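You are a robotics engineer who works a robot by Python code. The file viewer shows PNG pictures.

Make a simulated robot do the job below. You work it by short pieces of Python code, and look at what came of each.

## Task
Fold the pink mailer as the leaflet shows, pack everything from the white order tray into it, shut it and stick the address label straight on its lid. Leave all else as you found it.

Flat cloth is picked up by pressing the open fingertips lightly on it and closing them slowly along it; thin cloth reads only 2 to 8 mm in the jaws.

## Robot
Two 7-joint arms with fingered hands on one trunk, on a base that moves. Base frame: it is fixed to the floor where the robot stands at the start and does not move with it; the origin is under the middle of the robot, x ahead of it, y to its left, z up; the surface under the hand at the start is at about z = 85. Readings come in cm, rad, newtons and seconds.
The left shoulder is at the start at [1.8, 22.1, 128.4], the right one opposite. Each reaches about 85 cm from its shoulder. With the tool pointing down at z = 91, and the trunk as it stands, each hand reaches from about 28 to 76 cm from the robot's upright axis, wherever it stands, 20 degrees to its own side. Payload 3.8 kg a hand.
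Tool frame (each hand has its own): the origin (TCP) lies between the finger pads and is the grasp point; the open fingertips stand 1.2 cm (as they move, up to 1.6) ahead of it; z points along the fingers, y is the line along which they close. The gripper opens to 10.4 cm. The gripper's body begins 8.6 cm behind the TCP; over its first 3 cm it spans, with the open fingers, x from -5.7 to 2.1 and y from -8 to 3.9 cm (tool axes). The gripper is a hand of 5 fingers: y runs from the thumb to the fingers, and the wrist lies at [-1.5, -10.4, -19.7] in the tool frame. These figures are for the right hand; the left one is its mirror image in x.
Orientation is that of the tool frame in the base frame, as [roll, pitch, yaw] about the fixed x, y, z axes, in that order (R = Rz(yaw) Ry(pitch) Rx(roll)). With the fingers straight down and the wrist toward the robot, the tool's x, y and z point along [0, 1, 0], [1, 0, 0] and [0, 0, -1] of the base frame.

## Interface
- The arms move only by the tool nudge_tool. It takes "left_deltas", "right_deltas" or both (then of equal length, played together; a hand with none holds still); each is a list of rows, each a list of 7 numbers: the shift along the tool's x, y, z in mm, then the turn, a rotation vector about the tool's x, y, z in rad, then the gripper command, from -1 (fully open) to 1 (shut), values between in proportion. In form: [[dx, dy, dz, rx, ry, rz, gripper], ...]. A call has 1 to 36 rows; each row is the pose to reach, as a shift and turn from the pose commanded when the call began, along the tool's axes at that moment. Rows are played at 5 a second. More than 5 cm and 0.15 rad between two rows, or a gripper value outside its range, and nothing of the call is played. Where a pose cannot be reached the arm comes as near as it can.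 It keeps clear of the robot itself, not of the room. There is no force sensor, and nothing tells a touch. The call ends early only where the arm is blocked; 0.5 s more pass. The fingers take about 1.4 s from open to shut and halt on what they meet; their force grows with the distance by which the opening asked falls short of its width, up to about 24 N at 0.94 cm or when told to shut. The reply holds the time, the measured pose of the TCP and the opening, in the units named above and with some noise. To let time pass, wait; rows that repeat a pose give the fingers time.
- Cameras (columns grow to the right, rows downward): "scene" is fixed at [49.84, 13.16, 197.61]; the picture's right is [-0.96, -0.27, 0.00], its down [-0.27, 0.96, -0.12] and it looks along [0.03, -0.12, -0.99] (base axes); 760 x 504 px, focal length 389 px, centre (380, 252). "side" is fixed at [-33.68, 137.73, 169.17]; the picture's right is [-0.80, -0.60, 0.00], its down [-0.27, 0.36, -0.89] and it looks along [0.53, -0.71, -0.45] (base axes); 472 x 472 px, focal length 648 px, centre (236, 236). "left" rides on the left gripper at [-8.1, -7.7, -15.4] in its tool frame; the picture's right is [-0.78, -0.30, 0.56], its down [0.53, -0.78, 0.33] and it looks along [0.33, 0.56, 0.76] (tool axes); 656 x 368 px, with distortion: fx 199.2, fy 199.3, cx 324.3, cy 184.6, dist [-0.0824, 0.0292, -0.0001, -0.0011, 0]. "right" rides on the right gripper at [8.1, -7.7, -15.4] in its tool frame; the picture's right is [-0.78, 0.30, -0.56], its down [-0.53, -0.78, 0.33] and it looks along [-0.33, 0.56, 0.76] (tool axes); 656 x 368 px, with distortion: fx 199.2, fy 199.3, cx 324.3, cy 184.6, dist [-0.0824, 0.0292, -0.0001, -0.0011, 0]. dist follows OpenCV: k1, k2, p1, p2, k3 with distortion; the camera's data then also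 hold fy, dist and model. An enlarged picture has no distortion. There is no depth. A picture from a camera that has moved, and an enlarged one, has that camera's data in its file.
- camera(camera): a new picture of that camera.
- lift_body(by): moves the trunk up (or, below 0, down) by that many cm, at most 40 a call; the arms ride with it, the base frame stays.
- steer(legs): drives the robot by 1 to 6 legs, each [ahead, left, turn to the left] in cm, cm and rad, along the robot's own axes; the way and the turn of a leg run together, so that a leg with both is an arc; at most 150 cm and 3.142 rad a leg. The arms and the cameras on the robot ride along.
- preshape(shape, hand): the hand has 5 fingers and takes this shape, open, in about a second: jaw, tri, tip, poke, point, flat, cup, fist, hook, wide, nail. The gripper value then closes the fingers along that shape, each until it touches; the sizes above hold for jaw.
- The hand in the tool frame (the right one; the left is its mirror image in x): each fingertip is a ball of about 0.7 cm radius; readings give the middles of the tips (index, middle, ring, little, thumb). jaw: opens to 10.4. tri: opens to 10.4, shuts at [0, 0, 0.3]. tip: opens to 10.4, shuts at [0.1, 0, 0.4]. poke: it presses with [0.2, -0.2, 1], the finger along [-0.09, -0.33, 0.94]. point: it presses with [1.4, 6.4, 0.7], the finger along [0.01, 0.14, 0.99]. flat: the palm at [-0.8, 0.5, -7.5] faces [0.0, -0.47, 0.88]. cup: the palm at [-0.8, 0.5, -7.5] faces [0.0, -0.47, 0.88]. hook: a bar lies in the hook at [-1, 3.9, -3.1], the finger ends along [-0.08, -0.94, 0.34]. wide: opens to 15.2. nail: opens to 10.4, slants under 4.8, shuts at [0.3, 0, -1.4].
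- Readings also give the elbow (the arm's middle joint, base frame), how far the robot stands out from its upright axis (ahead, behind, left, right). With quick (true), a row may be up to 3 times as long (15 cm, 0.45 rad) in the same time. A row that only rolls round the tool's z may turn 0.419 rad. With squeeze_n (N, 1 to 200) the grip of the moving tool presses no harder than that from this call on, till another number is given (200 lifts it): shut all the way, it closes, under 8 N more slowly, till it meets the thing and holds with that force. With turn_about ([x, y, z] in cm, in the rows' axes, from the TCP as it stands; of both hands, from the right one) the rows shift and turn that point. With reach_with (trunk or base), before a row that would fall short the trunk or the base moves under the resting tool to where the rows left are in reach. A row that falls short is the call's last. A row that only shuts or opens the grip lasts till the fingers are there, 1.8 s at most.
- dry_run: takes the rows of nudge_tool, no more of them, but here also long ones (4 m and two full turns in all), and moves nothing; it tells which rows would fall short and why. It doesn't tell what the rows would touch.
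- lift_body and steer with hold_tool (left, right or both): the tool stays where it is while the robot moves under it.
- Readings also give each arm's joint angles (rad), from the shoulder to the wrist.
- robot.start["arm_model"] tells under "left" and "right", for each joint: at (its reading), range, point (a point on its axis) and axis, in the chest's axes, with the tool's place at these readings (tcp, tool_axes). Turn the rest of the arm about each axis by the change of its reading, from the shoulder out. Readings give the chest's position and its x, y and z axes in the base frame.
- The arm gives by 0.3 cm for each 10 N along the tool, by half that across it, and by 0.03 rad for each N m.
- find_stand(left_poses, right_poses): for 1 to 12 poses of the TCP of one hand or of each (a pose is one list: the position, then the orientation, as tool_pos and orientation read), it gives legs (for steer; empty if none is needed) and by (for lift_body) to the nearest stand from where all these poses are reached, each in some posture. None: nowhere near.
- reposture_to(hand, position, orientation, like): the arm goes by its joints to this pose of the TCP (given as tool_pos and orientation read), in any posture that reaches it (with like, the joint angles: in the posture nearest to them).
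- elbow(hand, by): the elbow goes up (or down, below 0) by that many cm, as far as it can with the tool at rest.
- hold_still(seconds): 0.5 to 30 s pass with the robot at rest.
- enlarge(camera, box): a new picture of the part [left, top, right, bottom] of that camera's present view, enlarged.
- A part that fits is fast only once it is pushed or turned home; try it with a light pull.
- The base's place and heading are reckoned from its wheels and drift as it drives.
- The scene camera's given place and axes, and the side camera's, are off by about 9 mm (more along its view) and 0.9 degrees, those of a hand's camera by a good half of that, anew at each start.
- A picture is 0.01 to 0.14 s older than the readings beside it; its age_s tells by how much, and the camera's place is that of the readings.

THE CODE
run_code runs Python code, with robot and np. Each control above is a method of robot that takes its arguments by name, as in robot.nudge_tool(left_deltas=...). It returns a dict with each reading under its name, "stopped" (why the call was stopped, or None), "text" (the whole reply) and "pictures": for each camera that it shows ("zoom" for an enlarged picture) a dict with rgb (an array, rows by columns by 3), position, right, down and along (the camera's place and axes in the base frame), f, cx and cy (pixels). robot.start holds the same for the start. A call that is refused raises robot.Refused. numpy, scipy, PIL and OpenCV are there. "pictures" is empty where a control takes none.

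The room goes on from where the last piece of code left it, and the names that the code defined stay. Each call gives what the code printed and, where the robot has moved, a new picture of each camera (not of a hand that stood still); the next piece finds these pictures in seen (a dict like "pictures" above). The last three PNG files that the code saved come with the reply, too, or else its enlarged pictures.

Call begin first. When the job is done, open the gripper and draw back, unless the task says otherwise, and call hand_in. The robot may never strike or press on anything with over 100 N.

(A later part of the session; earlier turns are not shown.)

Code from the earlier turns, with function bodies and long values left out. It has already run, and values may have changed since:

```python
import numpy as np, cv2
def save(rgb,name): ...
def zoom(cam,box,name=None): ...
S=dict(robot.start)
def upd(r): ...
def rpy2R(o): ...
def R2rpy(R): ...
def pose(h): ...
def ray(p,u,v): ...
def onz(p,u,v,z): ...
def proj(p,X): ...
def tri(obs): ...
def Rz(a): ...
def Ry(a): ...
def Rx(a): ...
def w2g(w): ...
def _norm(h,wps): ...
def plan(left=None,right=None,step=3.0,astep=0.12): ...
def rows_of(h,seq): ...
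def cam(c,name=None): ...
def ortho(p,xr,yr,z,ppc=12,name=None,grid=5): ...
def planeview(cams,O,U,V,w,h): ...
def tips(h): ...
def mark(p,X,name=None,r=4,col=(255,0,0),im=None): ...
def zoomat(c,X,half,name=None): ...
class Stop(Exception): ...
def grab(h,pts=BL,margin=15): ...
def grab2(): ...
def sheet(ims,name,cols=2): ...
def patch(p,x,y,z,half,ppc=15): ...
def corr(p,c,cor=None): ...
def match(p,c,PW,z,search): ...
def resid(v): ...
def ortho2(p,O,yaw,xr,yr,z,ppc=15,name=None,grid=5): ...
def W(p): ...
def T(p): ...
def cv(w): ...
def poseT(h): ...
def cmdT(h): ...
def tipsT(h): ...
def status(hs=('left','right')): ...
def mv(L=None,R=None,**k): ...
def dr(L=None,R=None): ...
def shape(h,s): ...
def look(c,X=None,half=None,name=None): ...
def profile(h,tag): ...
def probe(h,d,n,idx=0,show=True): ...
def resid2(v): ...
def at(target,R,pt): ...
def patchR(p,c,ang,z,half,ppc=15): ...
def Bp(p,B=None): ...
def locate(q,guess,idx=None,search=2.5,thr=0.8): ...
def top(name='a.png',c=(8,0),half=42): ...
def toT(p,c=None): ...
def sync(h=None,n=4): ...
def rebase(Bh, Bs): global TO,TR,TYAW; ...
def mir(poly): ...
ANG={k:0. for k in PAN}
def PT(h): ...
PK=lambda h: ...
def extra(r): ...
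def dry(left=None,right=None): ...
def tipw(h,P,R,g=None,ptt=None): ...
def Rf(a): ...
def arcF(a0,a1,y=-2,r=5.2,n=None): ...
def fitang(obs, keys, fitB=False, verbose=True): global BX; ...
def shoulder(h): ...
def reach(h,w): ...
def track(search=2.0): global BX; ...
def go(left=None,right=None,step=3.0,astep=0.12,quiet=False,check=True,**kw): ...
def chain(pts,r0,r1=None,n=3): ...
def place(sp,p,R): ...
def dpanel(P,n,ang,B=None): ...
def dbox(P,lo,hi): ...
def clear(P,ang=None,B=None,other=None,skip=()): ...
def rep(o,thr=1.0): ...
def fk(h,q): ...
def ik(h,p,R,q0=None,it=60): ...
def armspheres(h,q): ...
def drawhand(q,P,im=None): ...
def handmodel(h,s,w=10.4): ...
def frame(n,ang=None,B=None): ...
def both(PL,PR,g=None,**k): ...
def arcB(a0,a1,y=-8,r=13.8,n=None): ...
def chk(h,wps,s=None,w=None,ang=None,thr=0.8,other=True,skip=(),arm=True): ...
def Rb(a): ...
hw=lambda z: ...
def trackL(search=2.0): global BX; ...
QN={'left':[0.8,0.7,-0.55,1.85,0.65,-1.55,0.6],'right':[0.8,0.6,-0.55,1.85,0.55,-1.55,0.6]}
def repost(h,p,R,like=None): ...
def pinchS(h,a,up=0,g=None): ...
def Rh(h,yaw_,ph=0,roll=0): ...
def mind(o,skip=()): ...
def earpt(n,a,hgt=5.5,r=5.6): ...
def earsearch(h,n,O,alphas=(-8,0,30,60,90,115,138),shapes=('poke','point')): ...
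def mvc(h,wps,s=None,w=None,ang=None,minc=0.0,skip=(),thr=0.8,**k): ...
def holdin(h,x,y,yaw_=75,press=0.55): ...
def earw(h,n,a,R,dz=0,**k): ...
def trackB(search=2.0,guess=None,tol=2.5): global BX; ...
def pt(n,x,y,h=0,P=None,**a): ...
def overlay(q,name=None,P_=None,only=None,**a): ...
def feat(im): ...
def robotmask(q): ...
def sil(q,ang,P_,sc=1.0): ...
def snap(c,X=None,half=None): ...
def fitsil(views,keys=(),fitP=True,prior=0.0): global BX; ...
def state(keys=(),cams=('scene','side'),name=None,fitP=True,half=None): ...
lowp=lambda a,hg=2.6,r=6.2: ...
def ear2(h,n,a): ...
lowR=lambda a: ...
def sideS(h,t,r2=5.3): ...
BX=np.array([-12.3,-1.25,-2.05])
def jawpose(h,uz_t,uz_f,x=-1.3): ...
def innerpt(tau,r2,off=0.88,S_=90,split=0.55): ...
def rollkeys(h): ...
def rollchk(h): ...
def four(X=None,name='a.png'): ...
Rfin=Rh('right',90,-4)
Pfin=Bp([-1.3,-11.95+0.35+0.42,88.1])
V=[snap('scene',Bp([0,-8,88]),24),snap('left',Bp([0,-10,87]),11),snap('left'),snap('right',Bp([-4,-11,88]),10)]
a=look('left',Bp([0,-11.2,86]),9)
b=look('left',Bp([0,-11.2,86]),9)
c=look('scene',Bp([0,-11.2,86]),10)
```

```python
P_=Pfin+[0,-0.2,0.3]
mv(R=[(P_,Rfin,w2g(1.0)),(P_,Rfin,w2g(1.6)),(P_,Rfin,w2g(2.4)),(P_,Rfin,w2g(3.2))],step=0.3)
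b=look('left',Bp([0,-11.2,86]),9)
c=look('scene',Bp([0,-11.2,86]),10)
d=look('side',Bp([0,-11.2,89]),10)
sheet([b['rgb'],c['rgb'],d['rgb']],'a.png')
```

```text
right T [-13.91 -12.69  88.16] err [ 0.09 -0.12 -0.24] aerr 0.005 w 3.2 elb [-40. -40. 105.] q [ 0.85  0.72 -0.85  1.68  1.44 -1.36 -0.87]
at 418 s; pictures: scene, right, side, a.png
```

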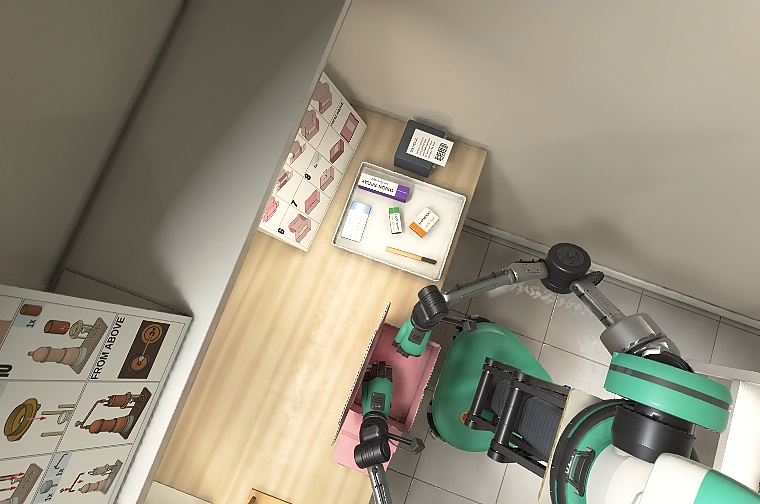

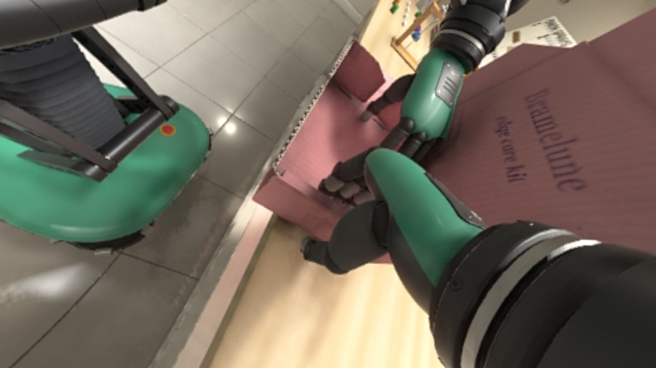

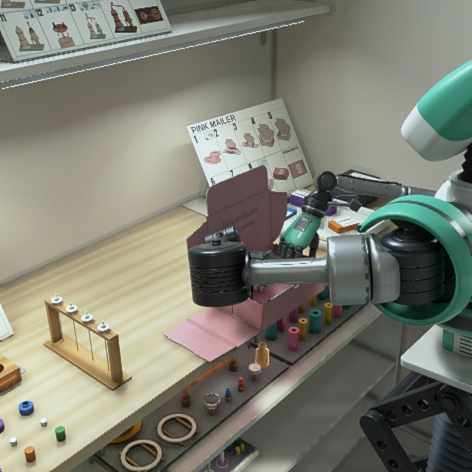

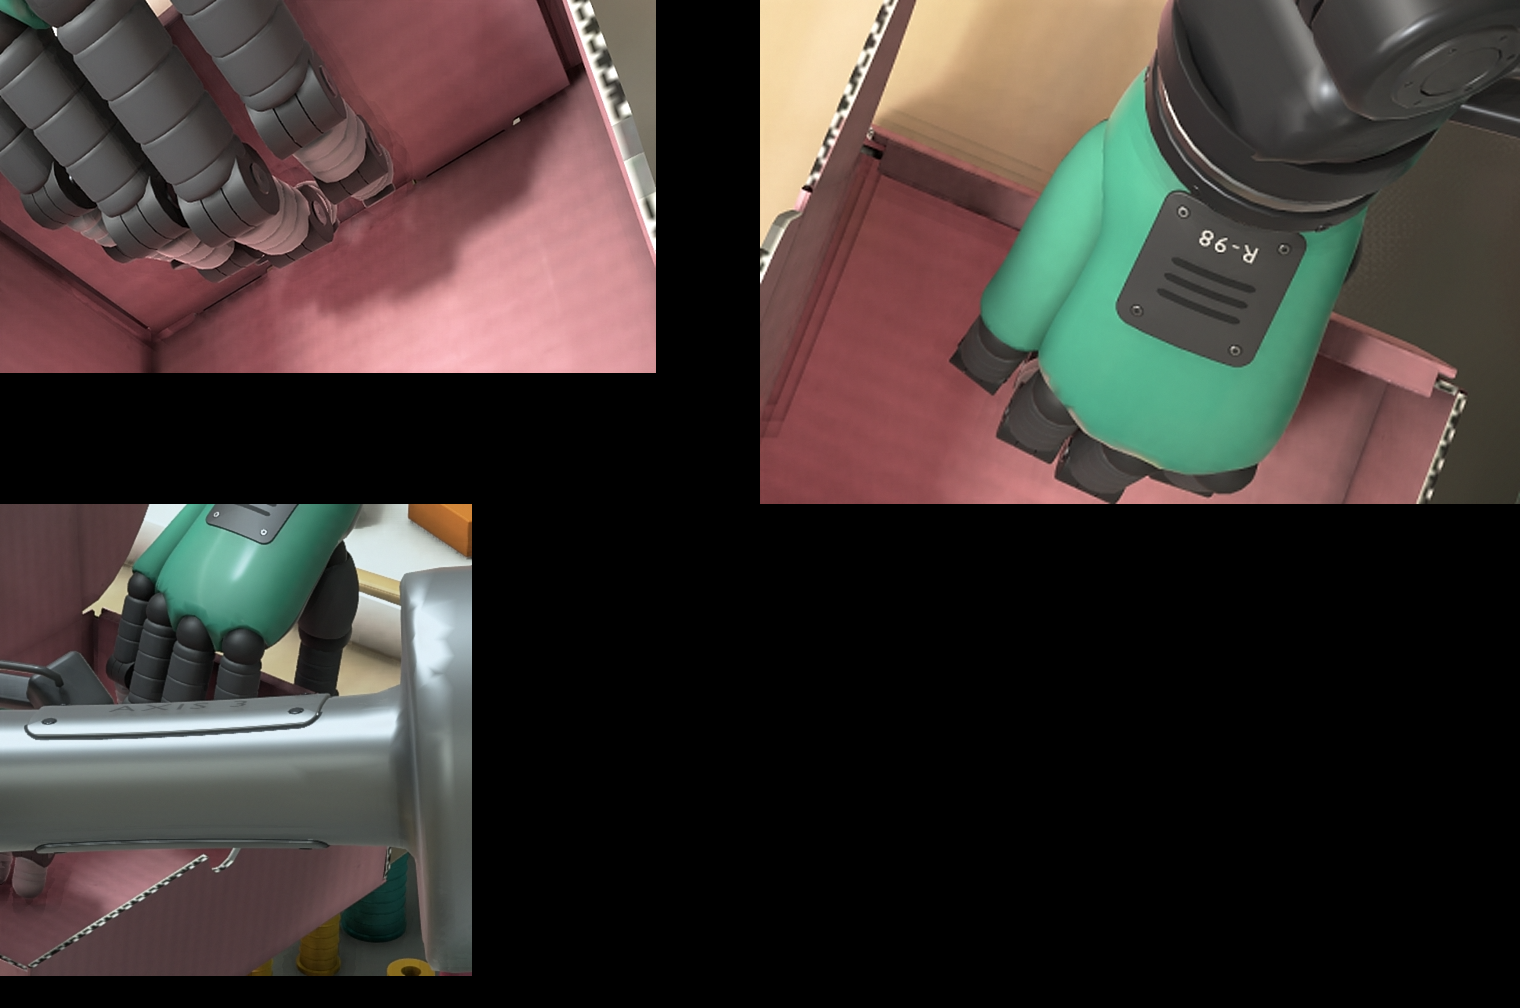

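```python
mv(R=[(Pfin+[0,-0.2,4],Rfin),(Pfin+[0,-0.2,10],Rfin)],step=2)
for t in np.arange(0,12,1.0):
    w,A_=sideS('left',t)
    print(t,w[0].round(1),reach('left',w),rep(clear(place(handmodel('left','point',10.4),w[0],w[1]),A_),1.2))
RKL=rollchk('left')
V=state((),name='a.png'); print(BX)
```

```text
right T [-14.07 -12.6   98.14] err [-0.07 -0.03  0.04] aerr 0.005 w 3.2 elb [-38. -40. 108.] q [ 1.    0.72 -0.77  1.75  1.53 -1.52 -0.74]
0.0 [-19.7  26.8  78.6] [47.5] {'IL': (-0.09, -41), 'table': (-0.2, -5)}
1.0 [-19.7  27.   81.2] [45.1] {'IL': (0.02, -40), 'table': (0.97, -5)}
2.0 [-19.4  26.7  84.7] [42.9] {'IL': (0.1, -5)}
3.0 [-17.2  24.7  89.5] [44.2] {'IL': (0.07, -5)}
4.0 [-15.5  20.9  92.7] [45.2] {'IL': (0.03, -5)}
5.0 [-14.9  16.3  94.1] [44.] {'IL': (0.0, -5)}
6.0 [-15.1  13.5  94. ] [42.4] {'IL': (-0.02, -5)}
7.0 [-15.3  11.9  93.2] [41.2] {'IL': (-0.04, -5)}
8.0 [-15.4  11.2  92.2] [40.5] {'IL': (-0.05, -5)}
9.0 [-15.5  11.3  91.3] [40.5] {'TL': (0.79, -8), 'IL': (-0.06, -5)}
10.0 [-15.5  11.5  91. ] [40.8] {'SL': (0.89, -35), 'TL': (0.45, -35), 'IL': (-0.06, -5)}
11.0 [-15.5  11.9  90.7] [41.3] {'FL': (0.85, -8), 'SL': (0.36, -35), 'TL': (-0.02, -35), 'IL': (-0.06, -5)}
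75 w 10.4 ph 44 [50.1] {}
75 w 10.4 ph 45 [50.7] {'IL': (0.6, -41)}
75 w 9.5 ph 44 [50.2] {'SL': (0.54, -1), 'IL': (0.77, -4)}
75 w 8.1 ph 42 [49.8] {'FL': (0.25, -1), 'SL': (0.13, -1)}
80 w 6.5 ph 34 [48.9] {'FL': (0.22, -1), 'SL': (0.1, -1), 'IL': (-0.08, -4)}
95 w 6.2 ph 24 [47.9] {'FL': (0.22, -1), 'SL': (0.09, -1), 'IL': (-0.07, -4)}
110 w 5.7 ph 14 [47.1] {'FL': (0.21, -1), 'SL': (0.09, -1), 'IL': (-0.07, -4)}
125 w 5.0 ph 7 [46.8] {'FL': (0.2, -1), 'SL': (0.08, -1), 'TL': (0.89, -9), 'IL': (-0.07, -4)}
138 w 4.3 ph 2 [46.7] {'FL': (0.2, -1), 'SL': (0.08, -1), 'TL': (0.87, -9), 'IL': (-0.06, -4)}
150 w 3.5 ph -1 [46.8] {'FL': (0.2, -1), 'SL': (0.07, -1), 'IL': (-0.05, -4)}
160 w 2.7 ph -4 [46.8] {'FL': (0.2, -1), 'SL': (0.07, -1), 'IL': (-0.04, -4)}
170 w 1.9 ph -6 [46.8] {'FL': (0.2, -1), 'SL': (0.07, -1), 'IL': (-0.03, -4)}
180 w 1.0 ph -11 [46.7] {'FL': (0.2, -1), 'BL': (0.73, -3), 'SL': (0.07, -1), 'IL': (-0.02, -4)}
fit [-12.38  -1.17  -2.6 ] {} err [2102, 6280]
[-12.38  -1.17  -2.6 ]
at 420 s; pictures: scene, right, side, a.png
```

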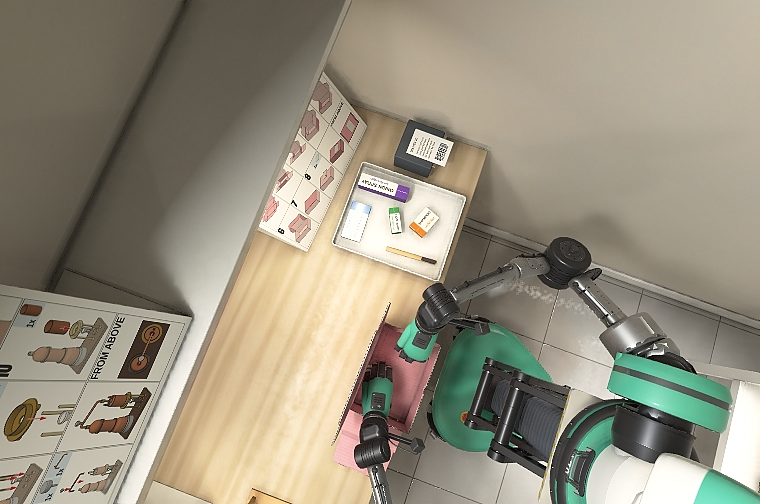

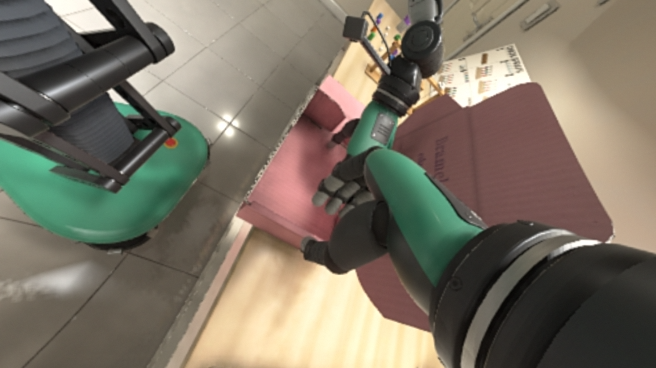

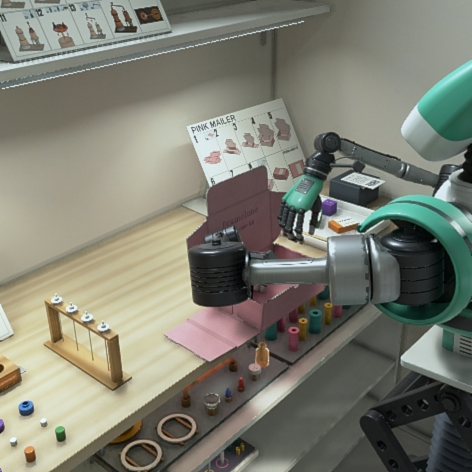

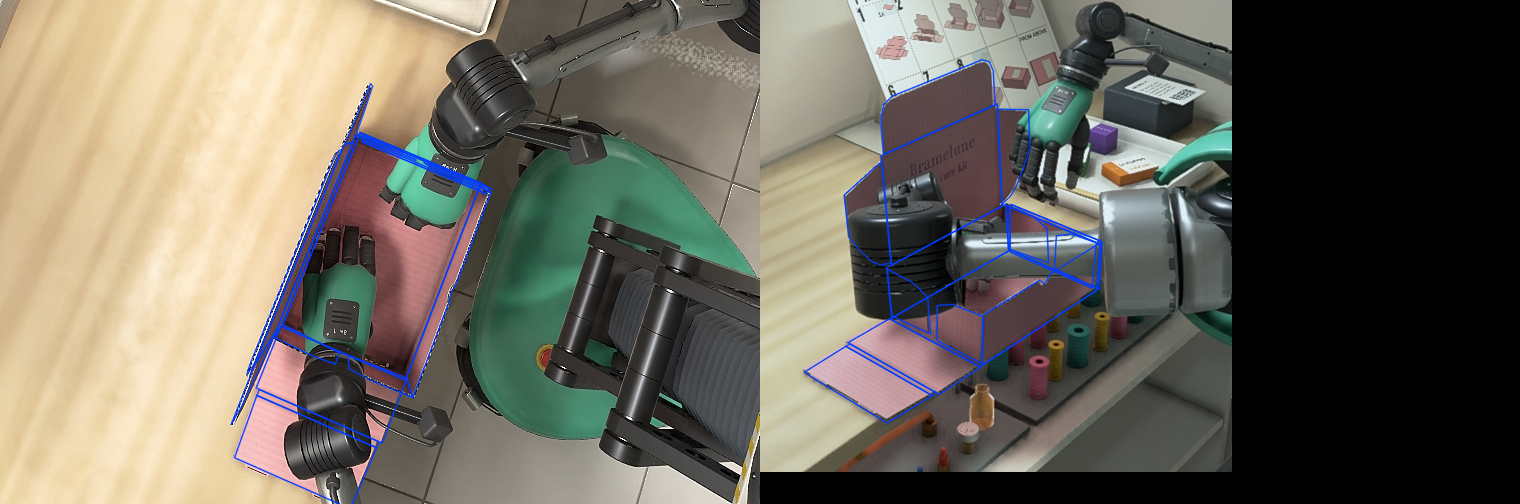

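```python
Pg=Bp([-0.5,-11.6+0.15,89.3]); Rg=Rh('right',90,0)
print(Pg)
mv(R=[(Pg+[0,0,6],Rg),(Pg,Rg)],step=2)
mv(R=[(Pg,Rg,w2g(1.8)),(Pg,Rg,1.0)],squeeze_n=9)
p,R=cmdT('left')
mv(L=[(p+[0,0,1.5],R),(p+[-1.0,0,4],R),(p+[-1.5,0,13],R)],step=2,squeeze_n=9)
V=state((),name='a.png'); print(BX)
```

```text
[-13.4  -12.59  89.3 ]
right T [-13.34 -12.6   89.15] err [ 0.06 -0.02 -0.15] aerr 0.008 w 3.2 elb [-40. -40. 104.] q [ 0.82  0.72 -0.78  1.66  1.5  -1.35 -0.92]
right T [-13.36 -12.59  89.18] err [ 0.04  0.   -0.12] aerr 0.009 w 0.56 elb [-40. -40. 105.] q [ 0.83  0.72 -0.79  1.66  1.5  -1.35 -0.92]
left T [-11.76   2.95  99.04] err [-0.11  0.05  0.34] aerr 0.005 w 7.84 elb [-33.  39. 122.] q [ 1.76  0.74 -1.75  1.74  1.91 -0.86 -0.47]
fit [-12.14  -1.22  -3.82] {} err [2118, 6246]
[-12.14  -1.22  -3.82]
at 426 s; pictures: scene, right, left, side, a.png
```

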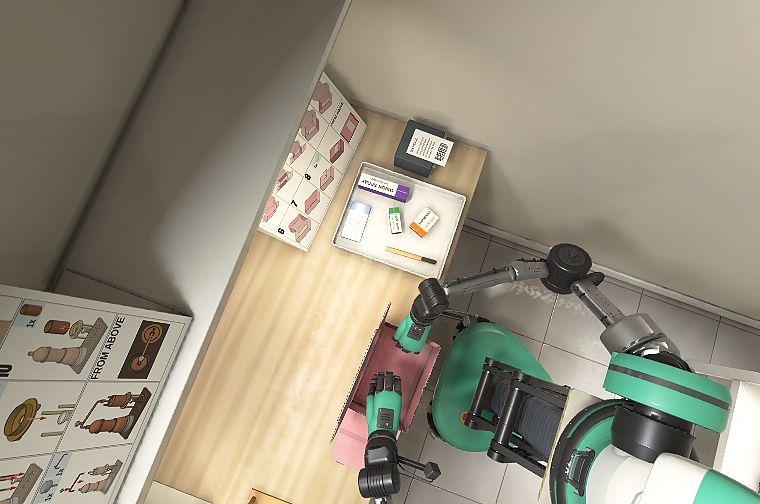

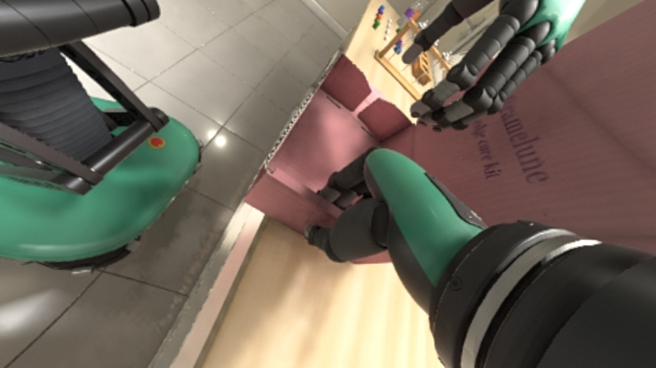

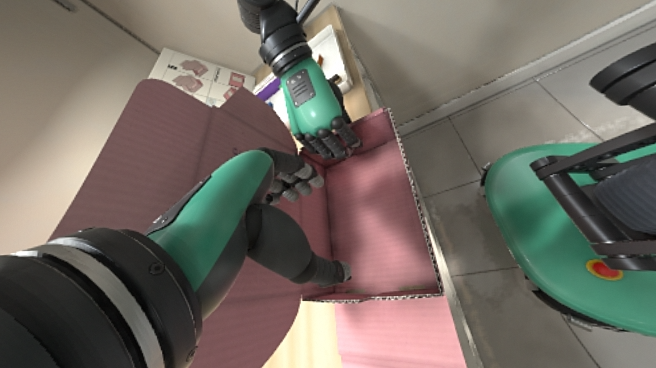

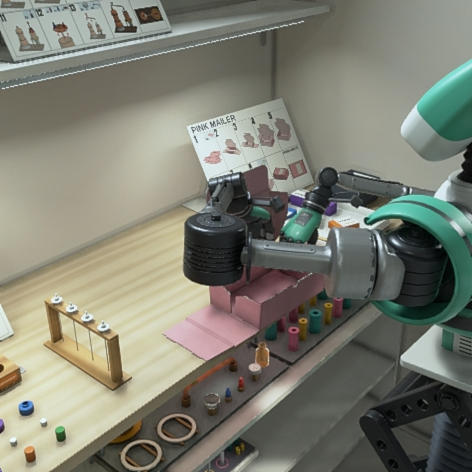

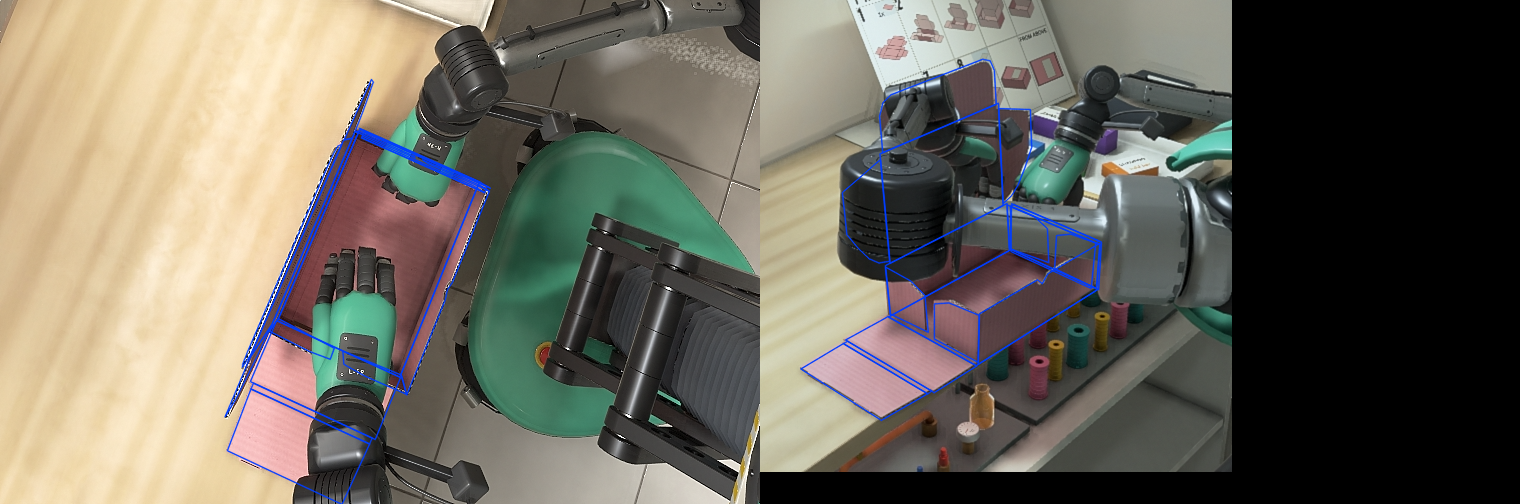

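```python
mv(R=[(Pg+[-0.15,0,0],Rz(2.2)@Rg),(Pg+[-0.3,0,0],Rz(4.5)@Rg)],astep=0.015,squeeze_n=9)
BX[:]=[-13.3,-1.2,0.2]
V=state((),name='a.png'); print(BX)
```

```text
right T [-13.61 -12.74  89.24] err [ 0.09 -0.15 -0.06] aerr 0.005 w 0.62 elb [-40. -40. 105.] q [ 0.84  0.71 -0.79  1.64  1.52 -1.39 -0.99]
fit [-12.38  -1.18  -4.47] {} err [2099, 6522]
[-12.38  -1.18  -4.47]
at 428 s; pictures: scene, right, side, a.png
```

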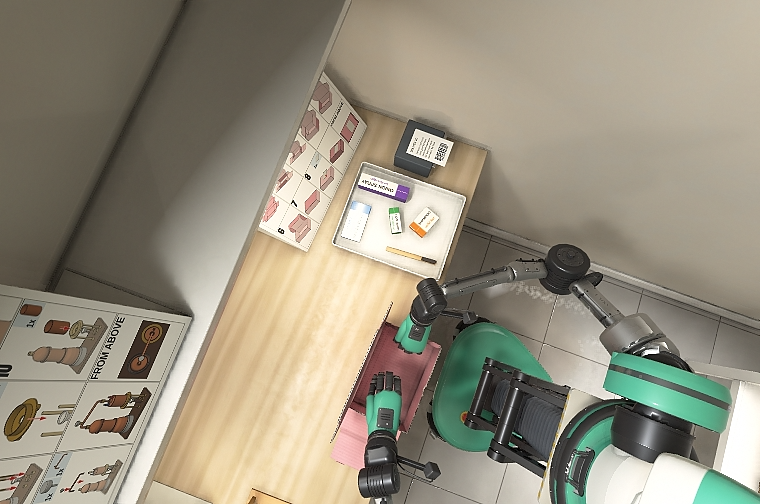

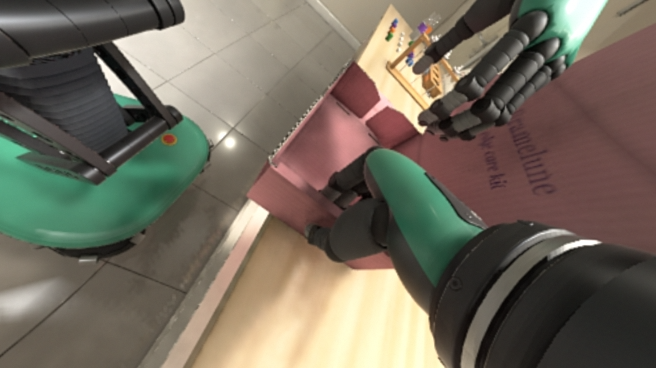

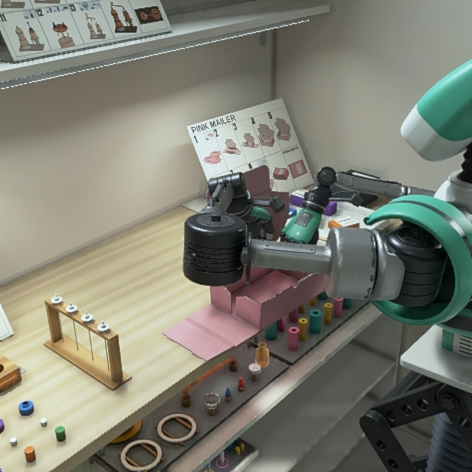

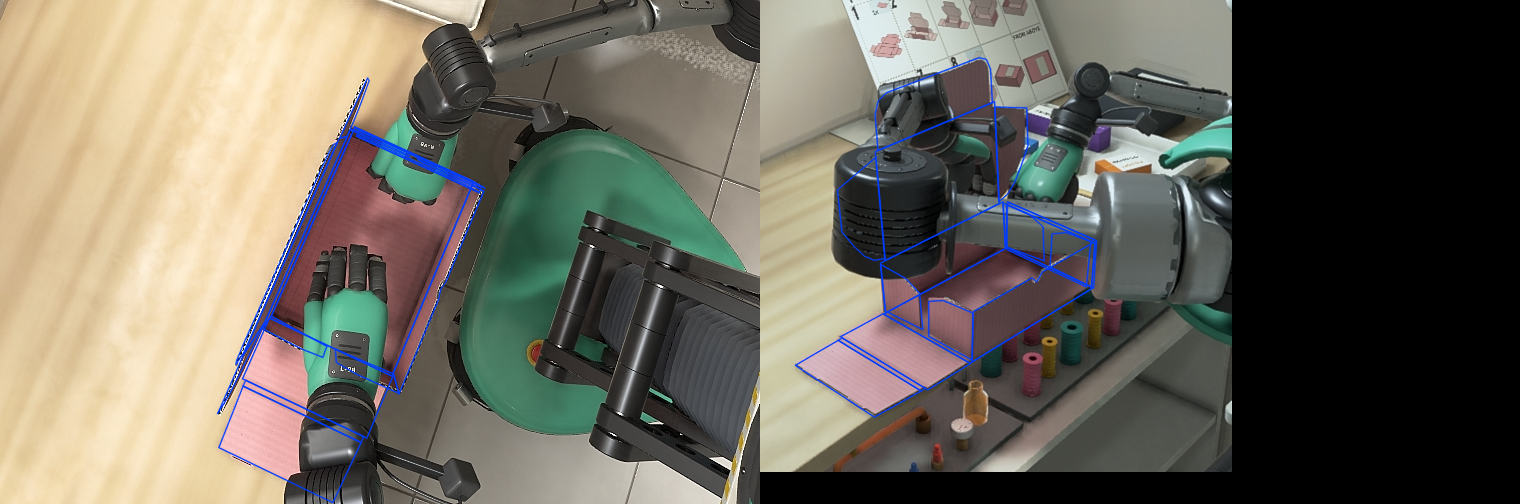

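```python
Rl=Rh('left',70)
O=place(handmodel('right','jaw',0.6),*poseT('right'))
for x in (-2,-3,-4,-5,-5.5,-6):
    P=Bp([x,4.0,89.5]); print(x,reach('left',(P,Rl)),rep(clear(place(handmodel('left','jaw',7),P,Rl),other=O),1.5))
```

```text
-2 [43.4] {}
-3 [42.5] {}
-4 [41.5] {'F': (1.27, -8)}
-5 [40.6] {'F': (0.27, -8)}
-5.5 [40.1] {'F': (-0.23, -8)}
-6 [39.6] {'F': (-0.73, -8)}
at 428 s; pictures: none, as the robot has not moved
```

```python
mv(L=[(Bp([-2,4.0,97]),Rl,w2g(7)),(Bp([-2.5,4.0,89.5]),Rl),(Bp([-4.8,4.0,89.5]),Rl)],step=2,squeeze_n=9)
mv(L=[(Bp([-6.9,4.0,89.5]),Rl)],step=0.4,squeeze_n=9)
mv(L=[(Bp([-4,4.0,89.5]),Rl)],step=1.5,squeeze_n=9)
BX[:]=[-13.3,-1.2,0.2]
V=state((),name='a.png'); print(BX)
```

```text
left T [-16.83   3.19  89.68] err [0.03 0.02 0.18] aerr 0.005 w 7.09 elb [-34.  41. 120.] q [ 1.65  0.81 -1.89  1.91  1.62 -0.64 -0.27]
left T [-18.92   3.33  89.8 ] err [ 0.03 -0.01  0.3 ] aerr 0.004 w 6.94 elb [-35.  42. 120.] q [ 1.69  0.84 -1.94  2.    1.57 -0.61 -0.19]
left T [-15.99   2.99  89.57] err [ 0.07 -0.13  0.07] aerr 0.007 w 6.84 elb [-34.  40. 120.] q [ 1.66  0.79 -1.89  1.88  1.66 -0.64 -0.3 ]
fit [-13.44  -1.24   1.19] {} err [2180, 5707]
[-13.44  -1.24   1.19]
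at 432 s; pictures: scene, left, side, a.png
```

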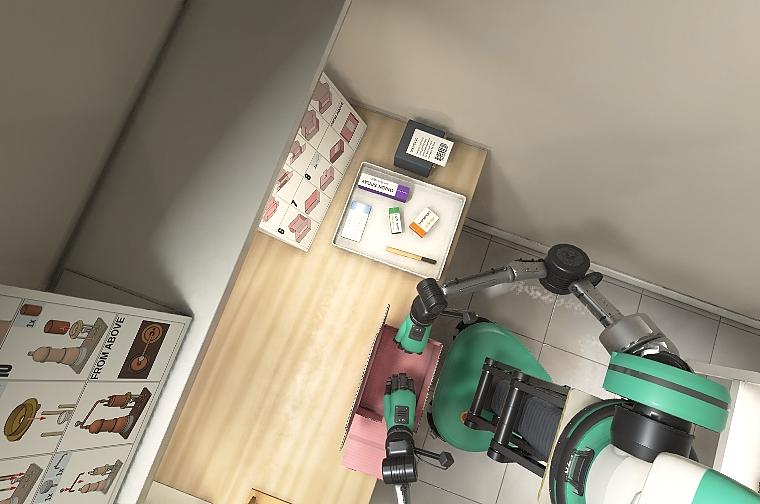

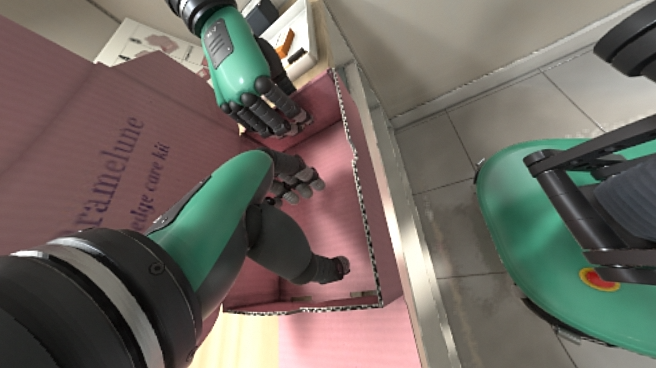

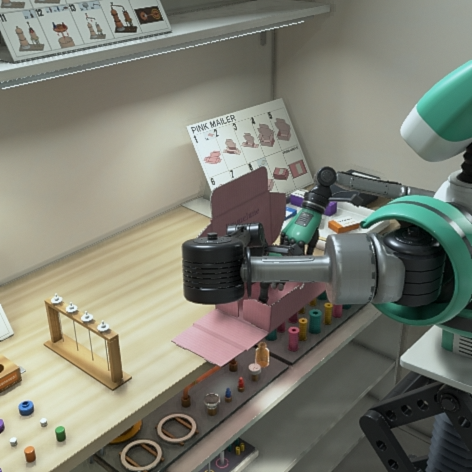

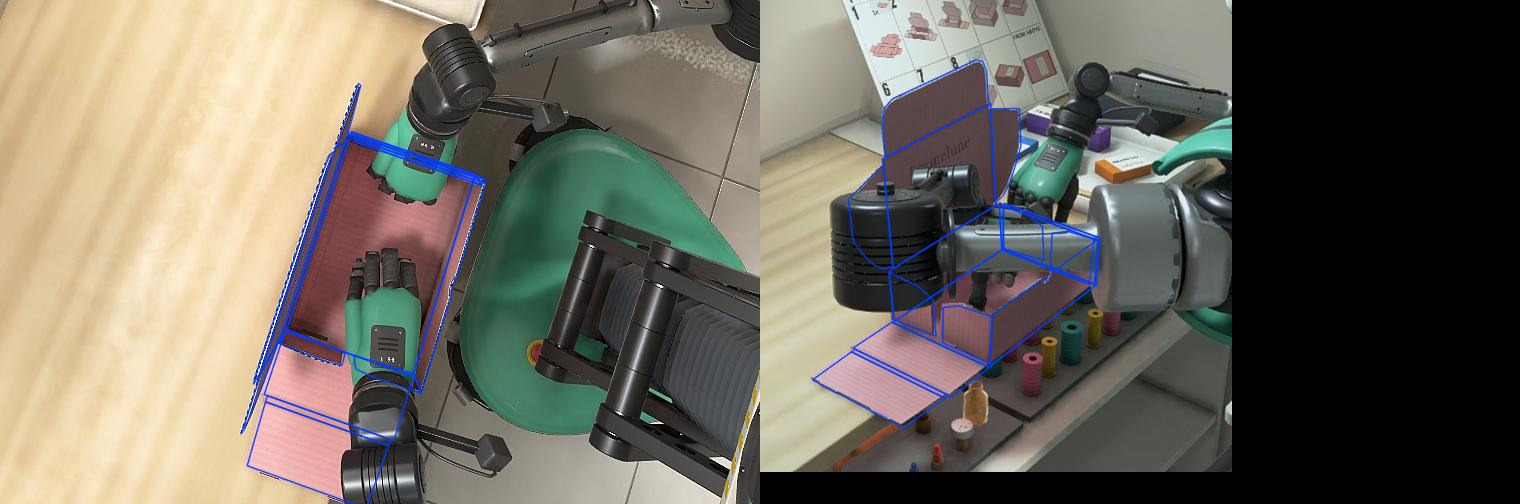

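```python
Rl=cmdT('left')[1]
mvc('left',[(Bp([-2.5,4.0,98]),Rl),(Bp([-5,22,99]),Rh('left',45,20))],step=2.5,squeeze_n=9)
p,R=cmdT('right')
mv(R=[(p,R,w2g(2)),(p,R,w2g(3.5))],squeeze_n=200)
mv(R=[(p+[0,0,9],R)],step=2)
holdin('right',1.9,-3.6,press=0.62)
V=state(('B','F','BL','FL'),name='a.png'); print(BX)
```

```text
left 15 steps; reach 29.6 41.0 {}
left T [-18.94  20.75  99.17] err [-0.05  0.1   0.17] aerr 0.003 w 6.83 elb [-57.  51. 120.] q [ 1.7   1.7  -1.83  2.35  1.59 -0.43 -0.21]
right T [-13.62 -12.75  89.23] err [ 0.08 -0.16 -0.07] aerr 0.005 w 3.23 elb [-40. -40. 105.] q [ 0.85  0.72 -0.81  1.64  1.52 -1.38 -0.99]
right T [-13.59 -12.55  98.21] err [ 0.1   0.04 -0.09] aerr 0.006 w 3.24 elb [-38. -40. 107.] q [ 0.98  0.72 -0.74  1.7   1.6  -1.52 -0.86]
right 11 steps; reach 45.2 47.3 {'lid': (0.26, -2, 8), 'B': (-0.06, -2, 10), 'base': (0.63, -4, 10)}
Traceback (most recent call last):
  File "code108", line 6, in <module>
    holdin('right',1.9,-3.6,press=0.62)
    ~~~~~~^^^^^^^^^^^^^^^^^^^^^^^^^^^^^
  File "code68", line 6, in holdin
    mvc(h,[(Bp([x,y,98]),R,G8),(Bp([x,y,87]),R,G8)],s='jaw',w=8,step=2.5,quiet=True)
    ~~~^^^^^^^^^^^^^^^^^^^^^^^^^^^^^^^^^^^^^^^^^^^^^^^^^^^^^^^^^^^^^^^^^^^^^^^^^^^^^
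  File "code66", line 4, in mvc
    if wc and min(v_[0] for v_ in wc.values())<minc: raise Stop('clearance')
                                                     ^^^^^^^^^^^^^^^^^^^^^^^
Stop: clearance
at 438 s; pictures: scene, right, left, side
```

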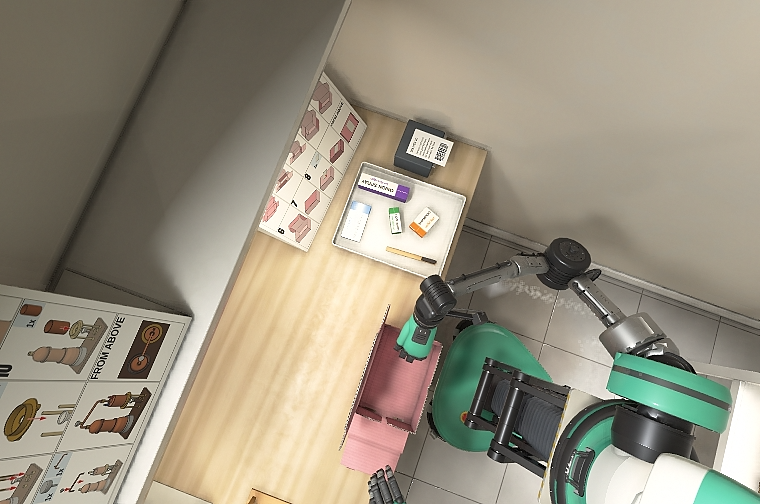

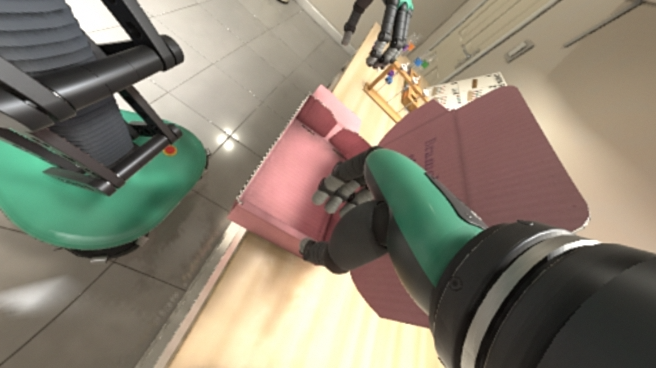

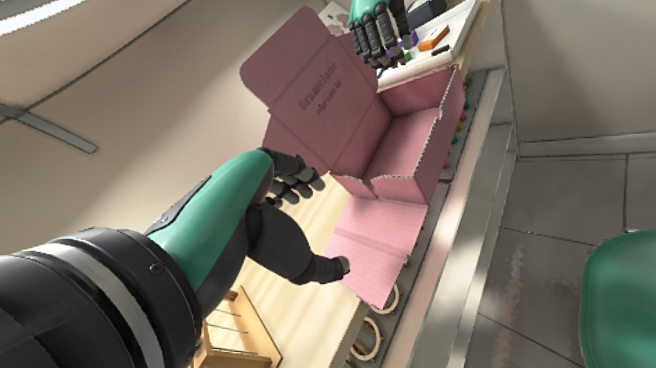

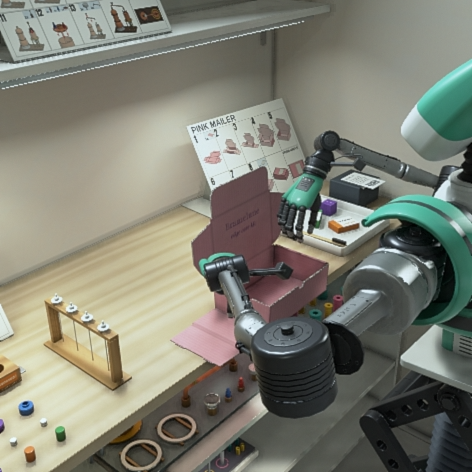

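```python
V=state(('B','F','BL','FL'),cams=('scene','side','left'),name='a.png'); print(BX,ANG)
a=look('left',Bp([0,0,88]),16,'b.png')
```

```text
fit [-12.97  -1.18   1.06] {'B': 86.3, 'F': 88.4, 'BL': 88.0, 'FL': 102.2} err [1227, 2993, 2136]
[-12.97  -1.18   1.06] {'base': 0, 'F': 88.35962291102305, 'B': 86.32084794129028, 'FL': 102.2011358155661, 'FR': 90, 'BL': 87.98576993779386, 'BR': 90, 'lid': 0.606583509909397, 'DL': -0.6071316407756795, 'DR': 0.0, 'tuck': 0.0, 'SL': 0.0, 'SR': 90, 'TL': 0.0, 'TR': 90, 'IL': 0.0, 'IR': 90}
at 438 s; pictures: a.png, b.png
```

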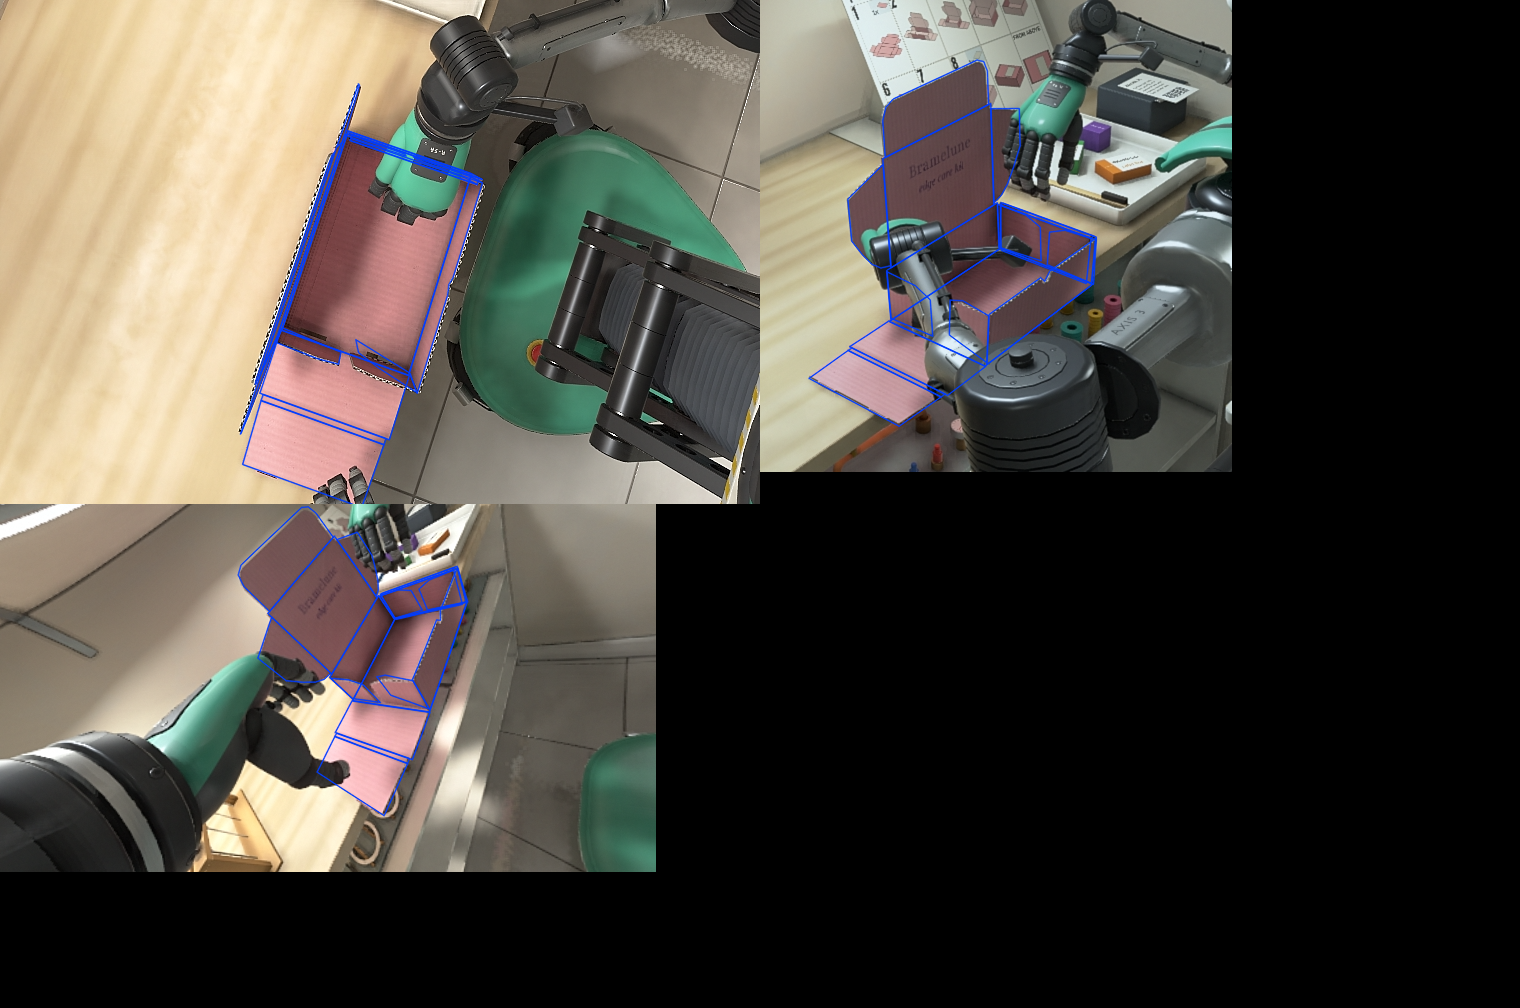

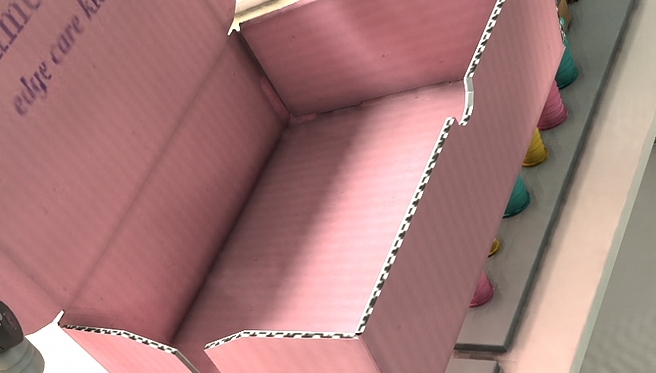

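```python
ANG['FL']=88
holdin('right',1.55,-3.8,press=0.62)
shape('left','point')
w0,_=sideS('left',0)
print(w0[0], cmdT('left')[0])
app=tipw('left',Bp([-11,26,83.6]),w0[1])
hi=tipw('left',Bp([-11,26,92]),w0[1])
print(reach('left',[hi,app,w0]))
chk('left',[hi,app,w0])
dr(L=[hi,app,w0])
```

```text
right 10 steps; reach 45.2 47.4 {'lid': (0.44, -2, 7), 'B': (0.2, -2, 9), 'base': (0.63, -4, 9)}
right T [-11.27  -4.88  86.49] err [0.08 0.07 0.81] aerr 0.013 w 8.08 elb [-38. -36. 103.] q [ 0.85  0.56 -0.91  1.6   1.28 -1.17 -0.64]
[86.05 86.25 86.58 87.92 86.17]
[-21.84  26.46  78.59] [-18.89  20.65  99.  ]
[38.1 45.6 46.2]
left 17 steps; reach 28.6 46.2 {'IL': (-0.09, -41, 16)}
6 rows: ['left hand would fall short: row 2, 3, 4, 5, 6 (row 2: joint 3 at its end (1 is at the shoulder); short by 3.4 cm and 0.157 rad; another posture of the arm reaches the last pose; with reach_with the robot looks for a place from which the rows are in reach)']
at 443 s; pictures: scene, right, left, side
```

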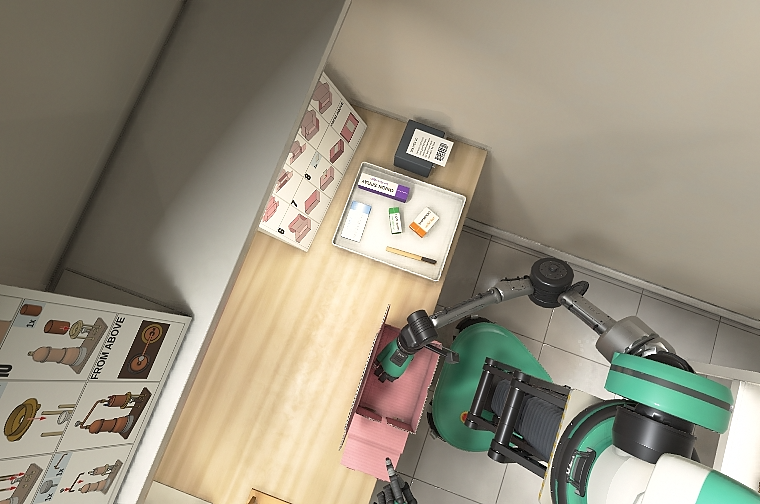

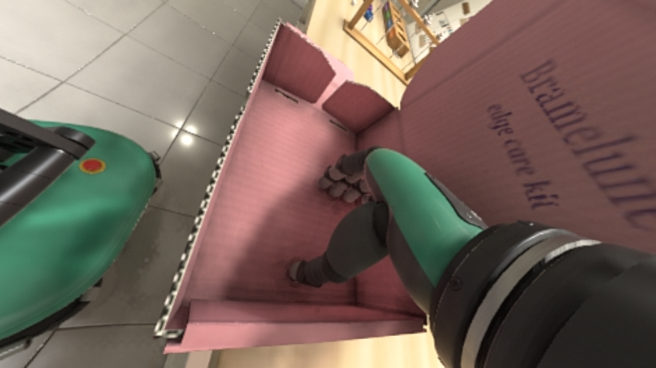

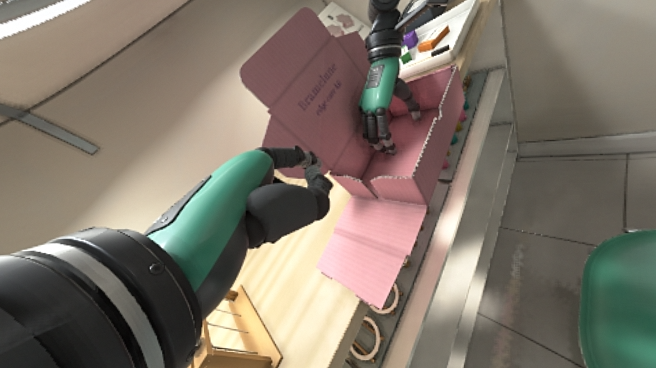

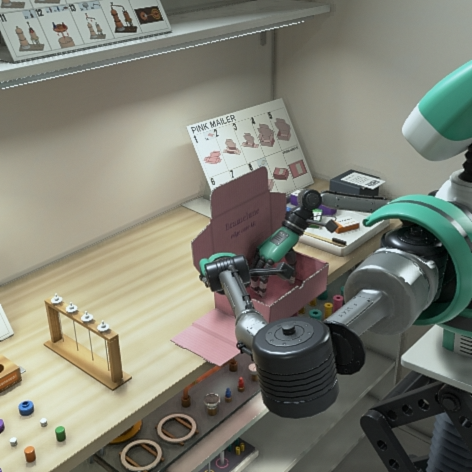

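```python
print(QN)
q0=np.array(S['left_joint angles']); print(q0)
hi=tipw('left',Bp([-12,28,94]),w0[1])
q1,e=ik('left',hi[0],hi[1],np.array(QN['left'])); print(q1.round(2),e)
print([j['range'] for j in robot.start['arm_model']['left']['joints']] if 'joints' in robot.start['arm_model']['left'] else robot.start['arm_model']['left'])
```

```text
{'left': [0.8, 0.7, -0.55, 1.85, 0.65, -1.55, 0.6], 'right': [0.8, 0.6, -0.55, 1.85, 0.55, -1.55, 0.6]}
[ 1.7   1.7  -1.83  2.35  1.59 -0.43 -0.21]
[-0.96  0.56  0.33  2.06  0.01  0.69  0.56] 4.547214805090576e-05
{'at': [0.88558, 0.18797, -0.27524, 1.59907, 0.23859, -1.75126, 0.28065], 'range': [[-1.15192, 2.96706], [-0.40143, 2.56563], [-2.56563, 2.56563], [0.03491, 2.51327], [-2.86234, 2.86234], [-2.00713, 2.00713], [-3.00197, 3.00197]], 'point': [[3.97, 15.21, 0.03], [3.97, 22.11, 0.02], [10.64, 23.75, -5.42], [28.11, 26.78, -16.01], [36.98, 24.45, -10.13], [50.95, 18.38, 6.17], [54.39, 18.39, 1.87]], 'axis': [[0.0, -1.0, 0.0], [0.6326, 0.0, 0.7745], [-0.7608, -0.1869, 0.6215], [-0.0326, -0.9454, -0.3243], [-0.6263, 0.2722, -0.7305], [-0.2157, -0.961, -0.1731], [-0.6245, -0.0005, 0.781]], 'slides': [False, False, False, False, False, False, False], 'tcp': [61.96, 16.89, -13.25], 'tool_axes': [[-0.0006, 1.0, 0.0001], [0.9996, 0.0006, 0.0287], [0.0287, 0.0001, -0.9996]]}
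at 443 s; pictures: none, as the robot has not moved
```

```python
mvc('left',[(np.array([-10,26,97]),Rh('left',45,15))],step=2.5,thr=2)
upd(robot.elbow(hand='left',by=-18)); sync('left'); status(['left'])
hi=tipw('left',Bp([-11,26,92]),w0[1])
dr(L=[hi,app,w0])
```

```text
left 6 steps; reach 31.7 40.6 {}
left T [-10.03  25.83  97.14] err [-0.03 -0.17  0.14] aerr 0.003 w 0.01 elb [-49.  50. 120.] q [ 1.72  1.44 -1.85  1.92  1.94 -0.52 -0.55]
left T [-9.95 25.87 97.15] err [ 0.    0.01 -0.  ] aerr 0.000 w 0.01 elb [-50.  44. 102.] q [ 0.25  0.88  0.01  1.92  1.36 -1.14 -0.48]
6 rows: ['every row is in reach']
at 450 s; pictures: scene, left, side
```

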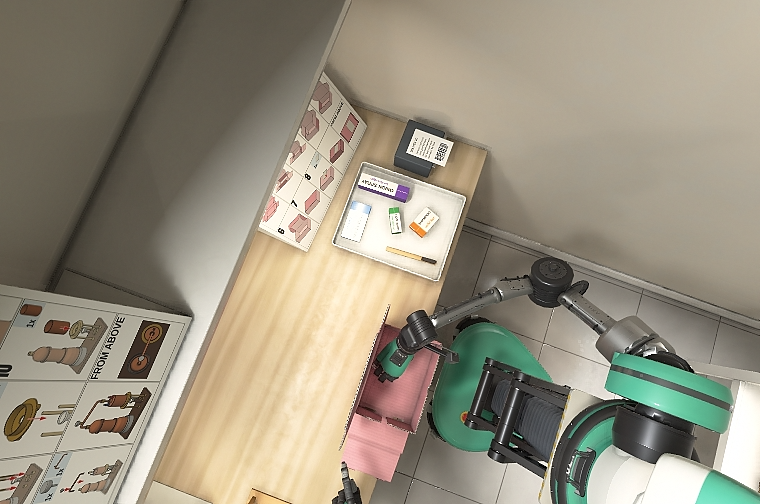

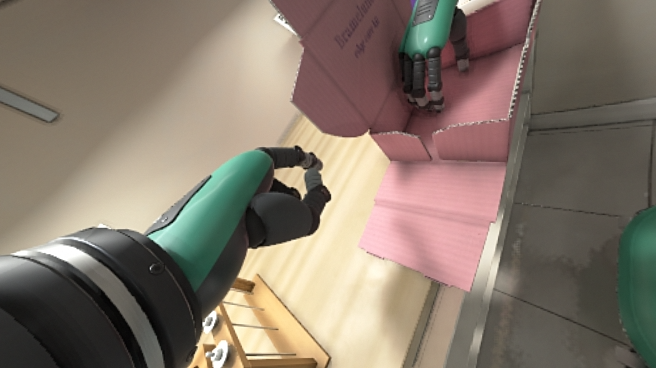

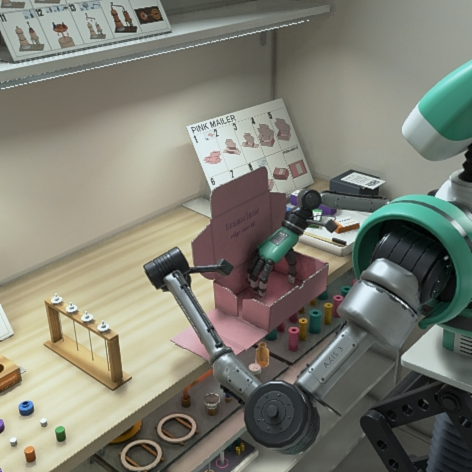

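```python
mvc('left',[hi,app],step=2.5,thr=1.5)
w0b=(w0[0]+[0,0,-0.4],w0[1])
mv(L=[w0b],step=1.5)
V=four(Bp([0,18,88]))
print(tipsT('left'))
```

```text
left 16 steps; reach 33.8 45.6 {}
left T [-26.75  27.27  77.86] err [-0.    0.15 -0.09] aerr 0.005 w 0.01 elb [-71.  25.  96.] q [-0.55  0.03  0.43  1.68  2.34 -1.03 -2.19]
left T [-21.86  26.56  78.34] err [-0.02  0.1   0.15] aerr 0.005 w 0.01 elb [-68.  25.  94.] q [-0.43  0.05  0.39  1.65  2.28 -0.95 -2.15]
[[-19.66  23.99  83.7 ]
 [-26.26  29.66  80.62]
 [-26.25  31.36  80.66]
 [-26.12  32.43  80.8 ]
 [-23.38  25.31  82.28]]
at 455 s; pictures: scene, left, side, a.png
```

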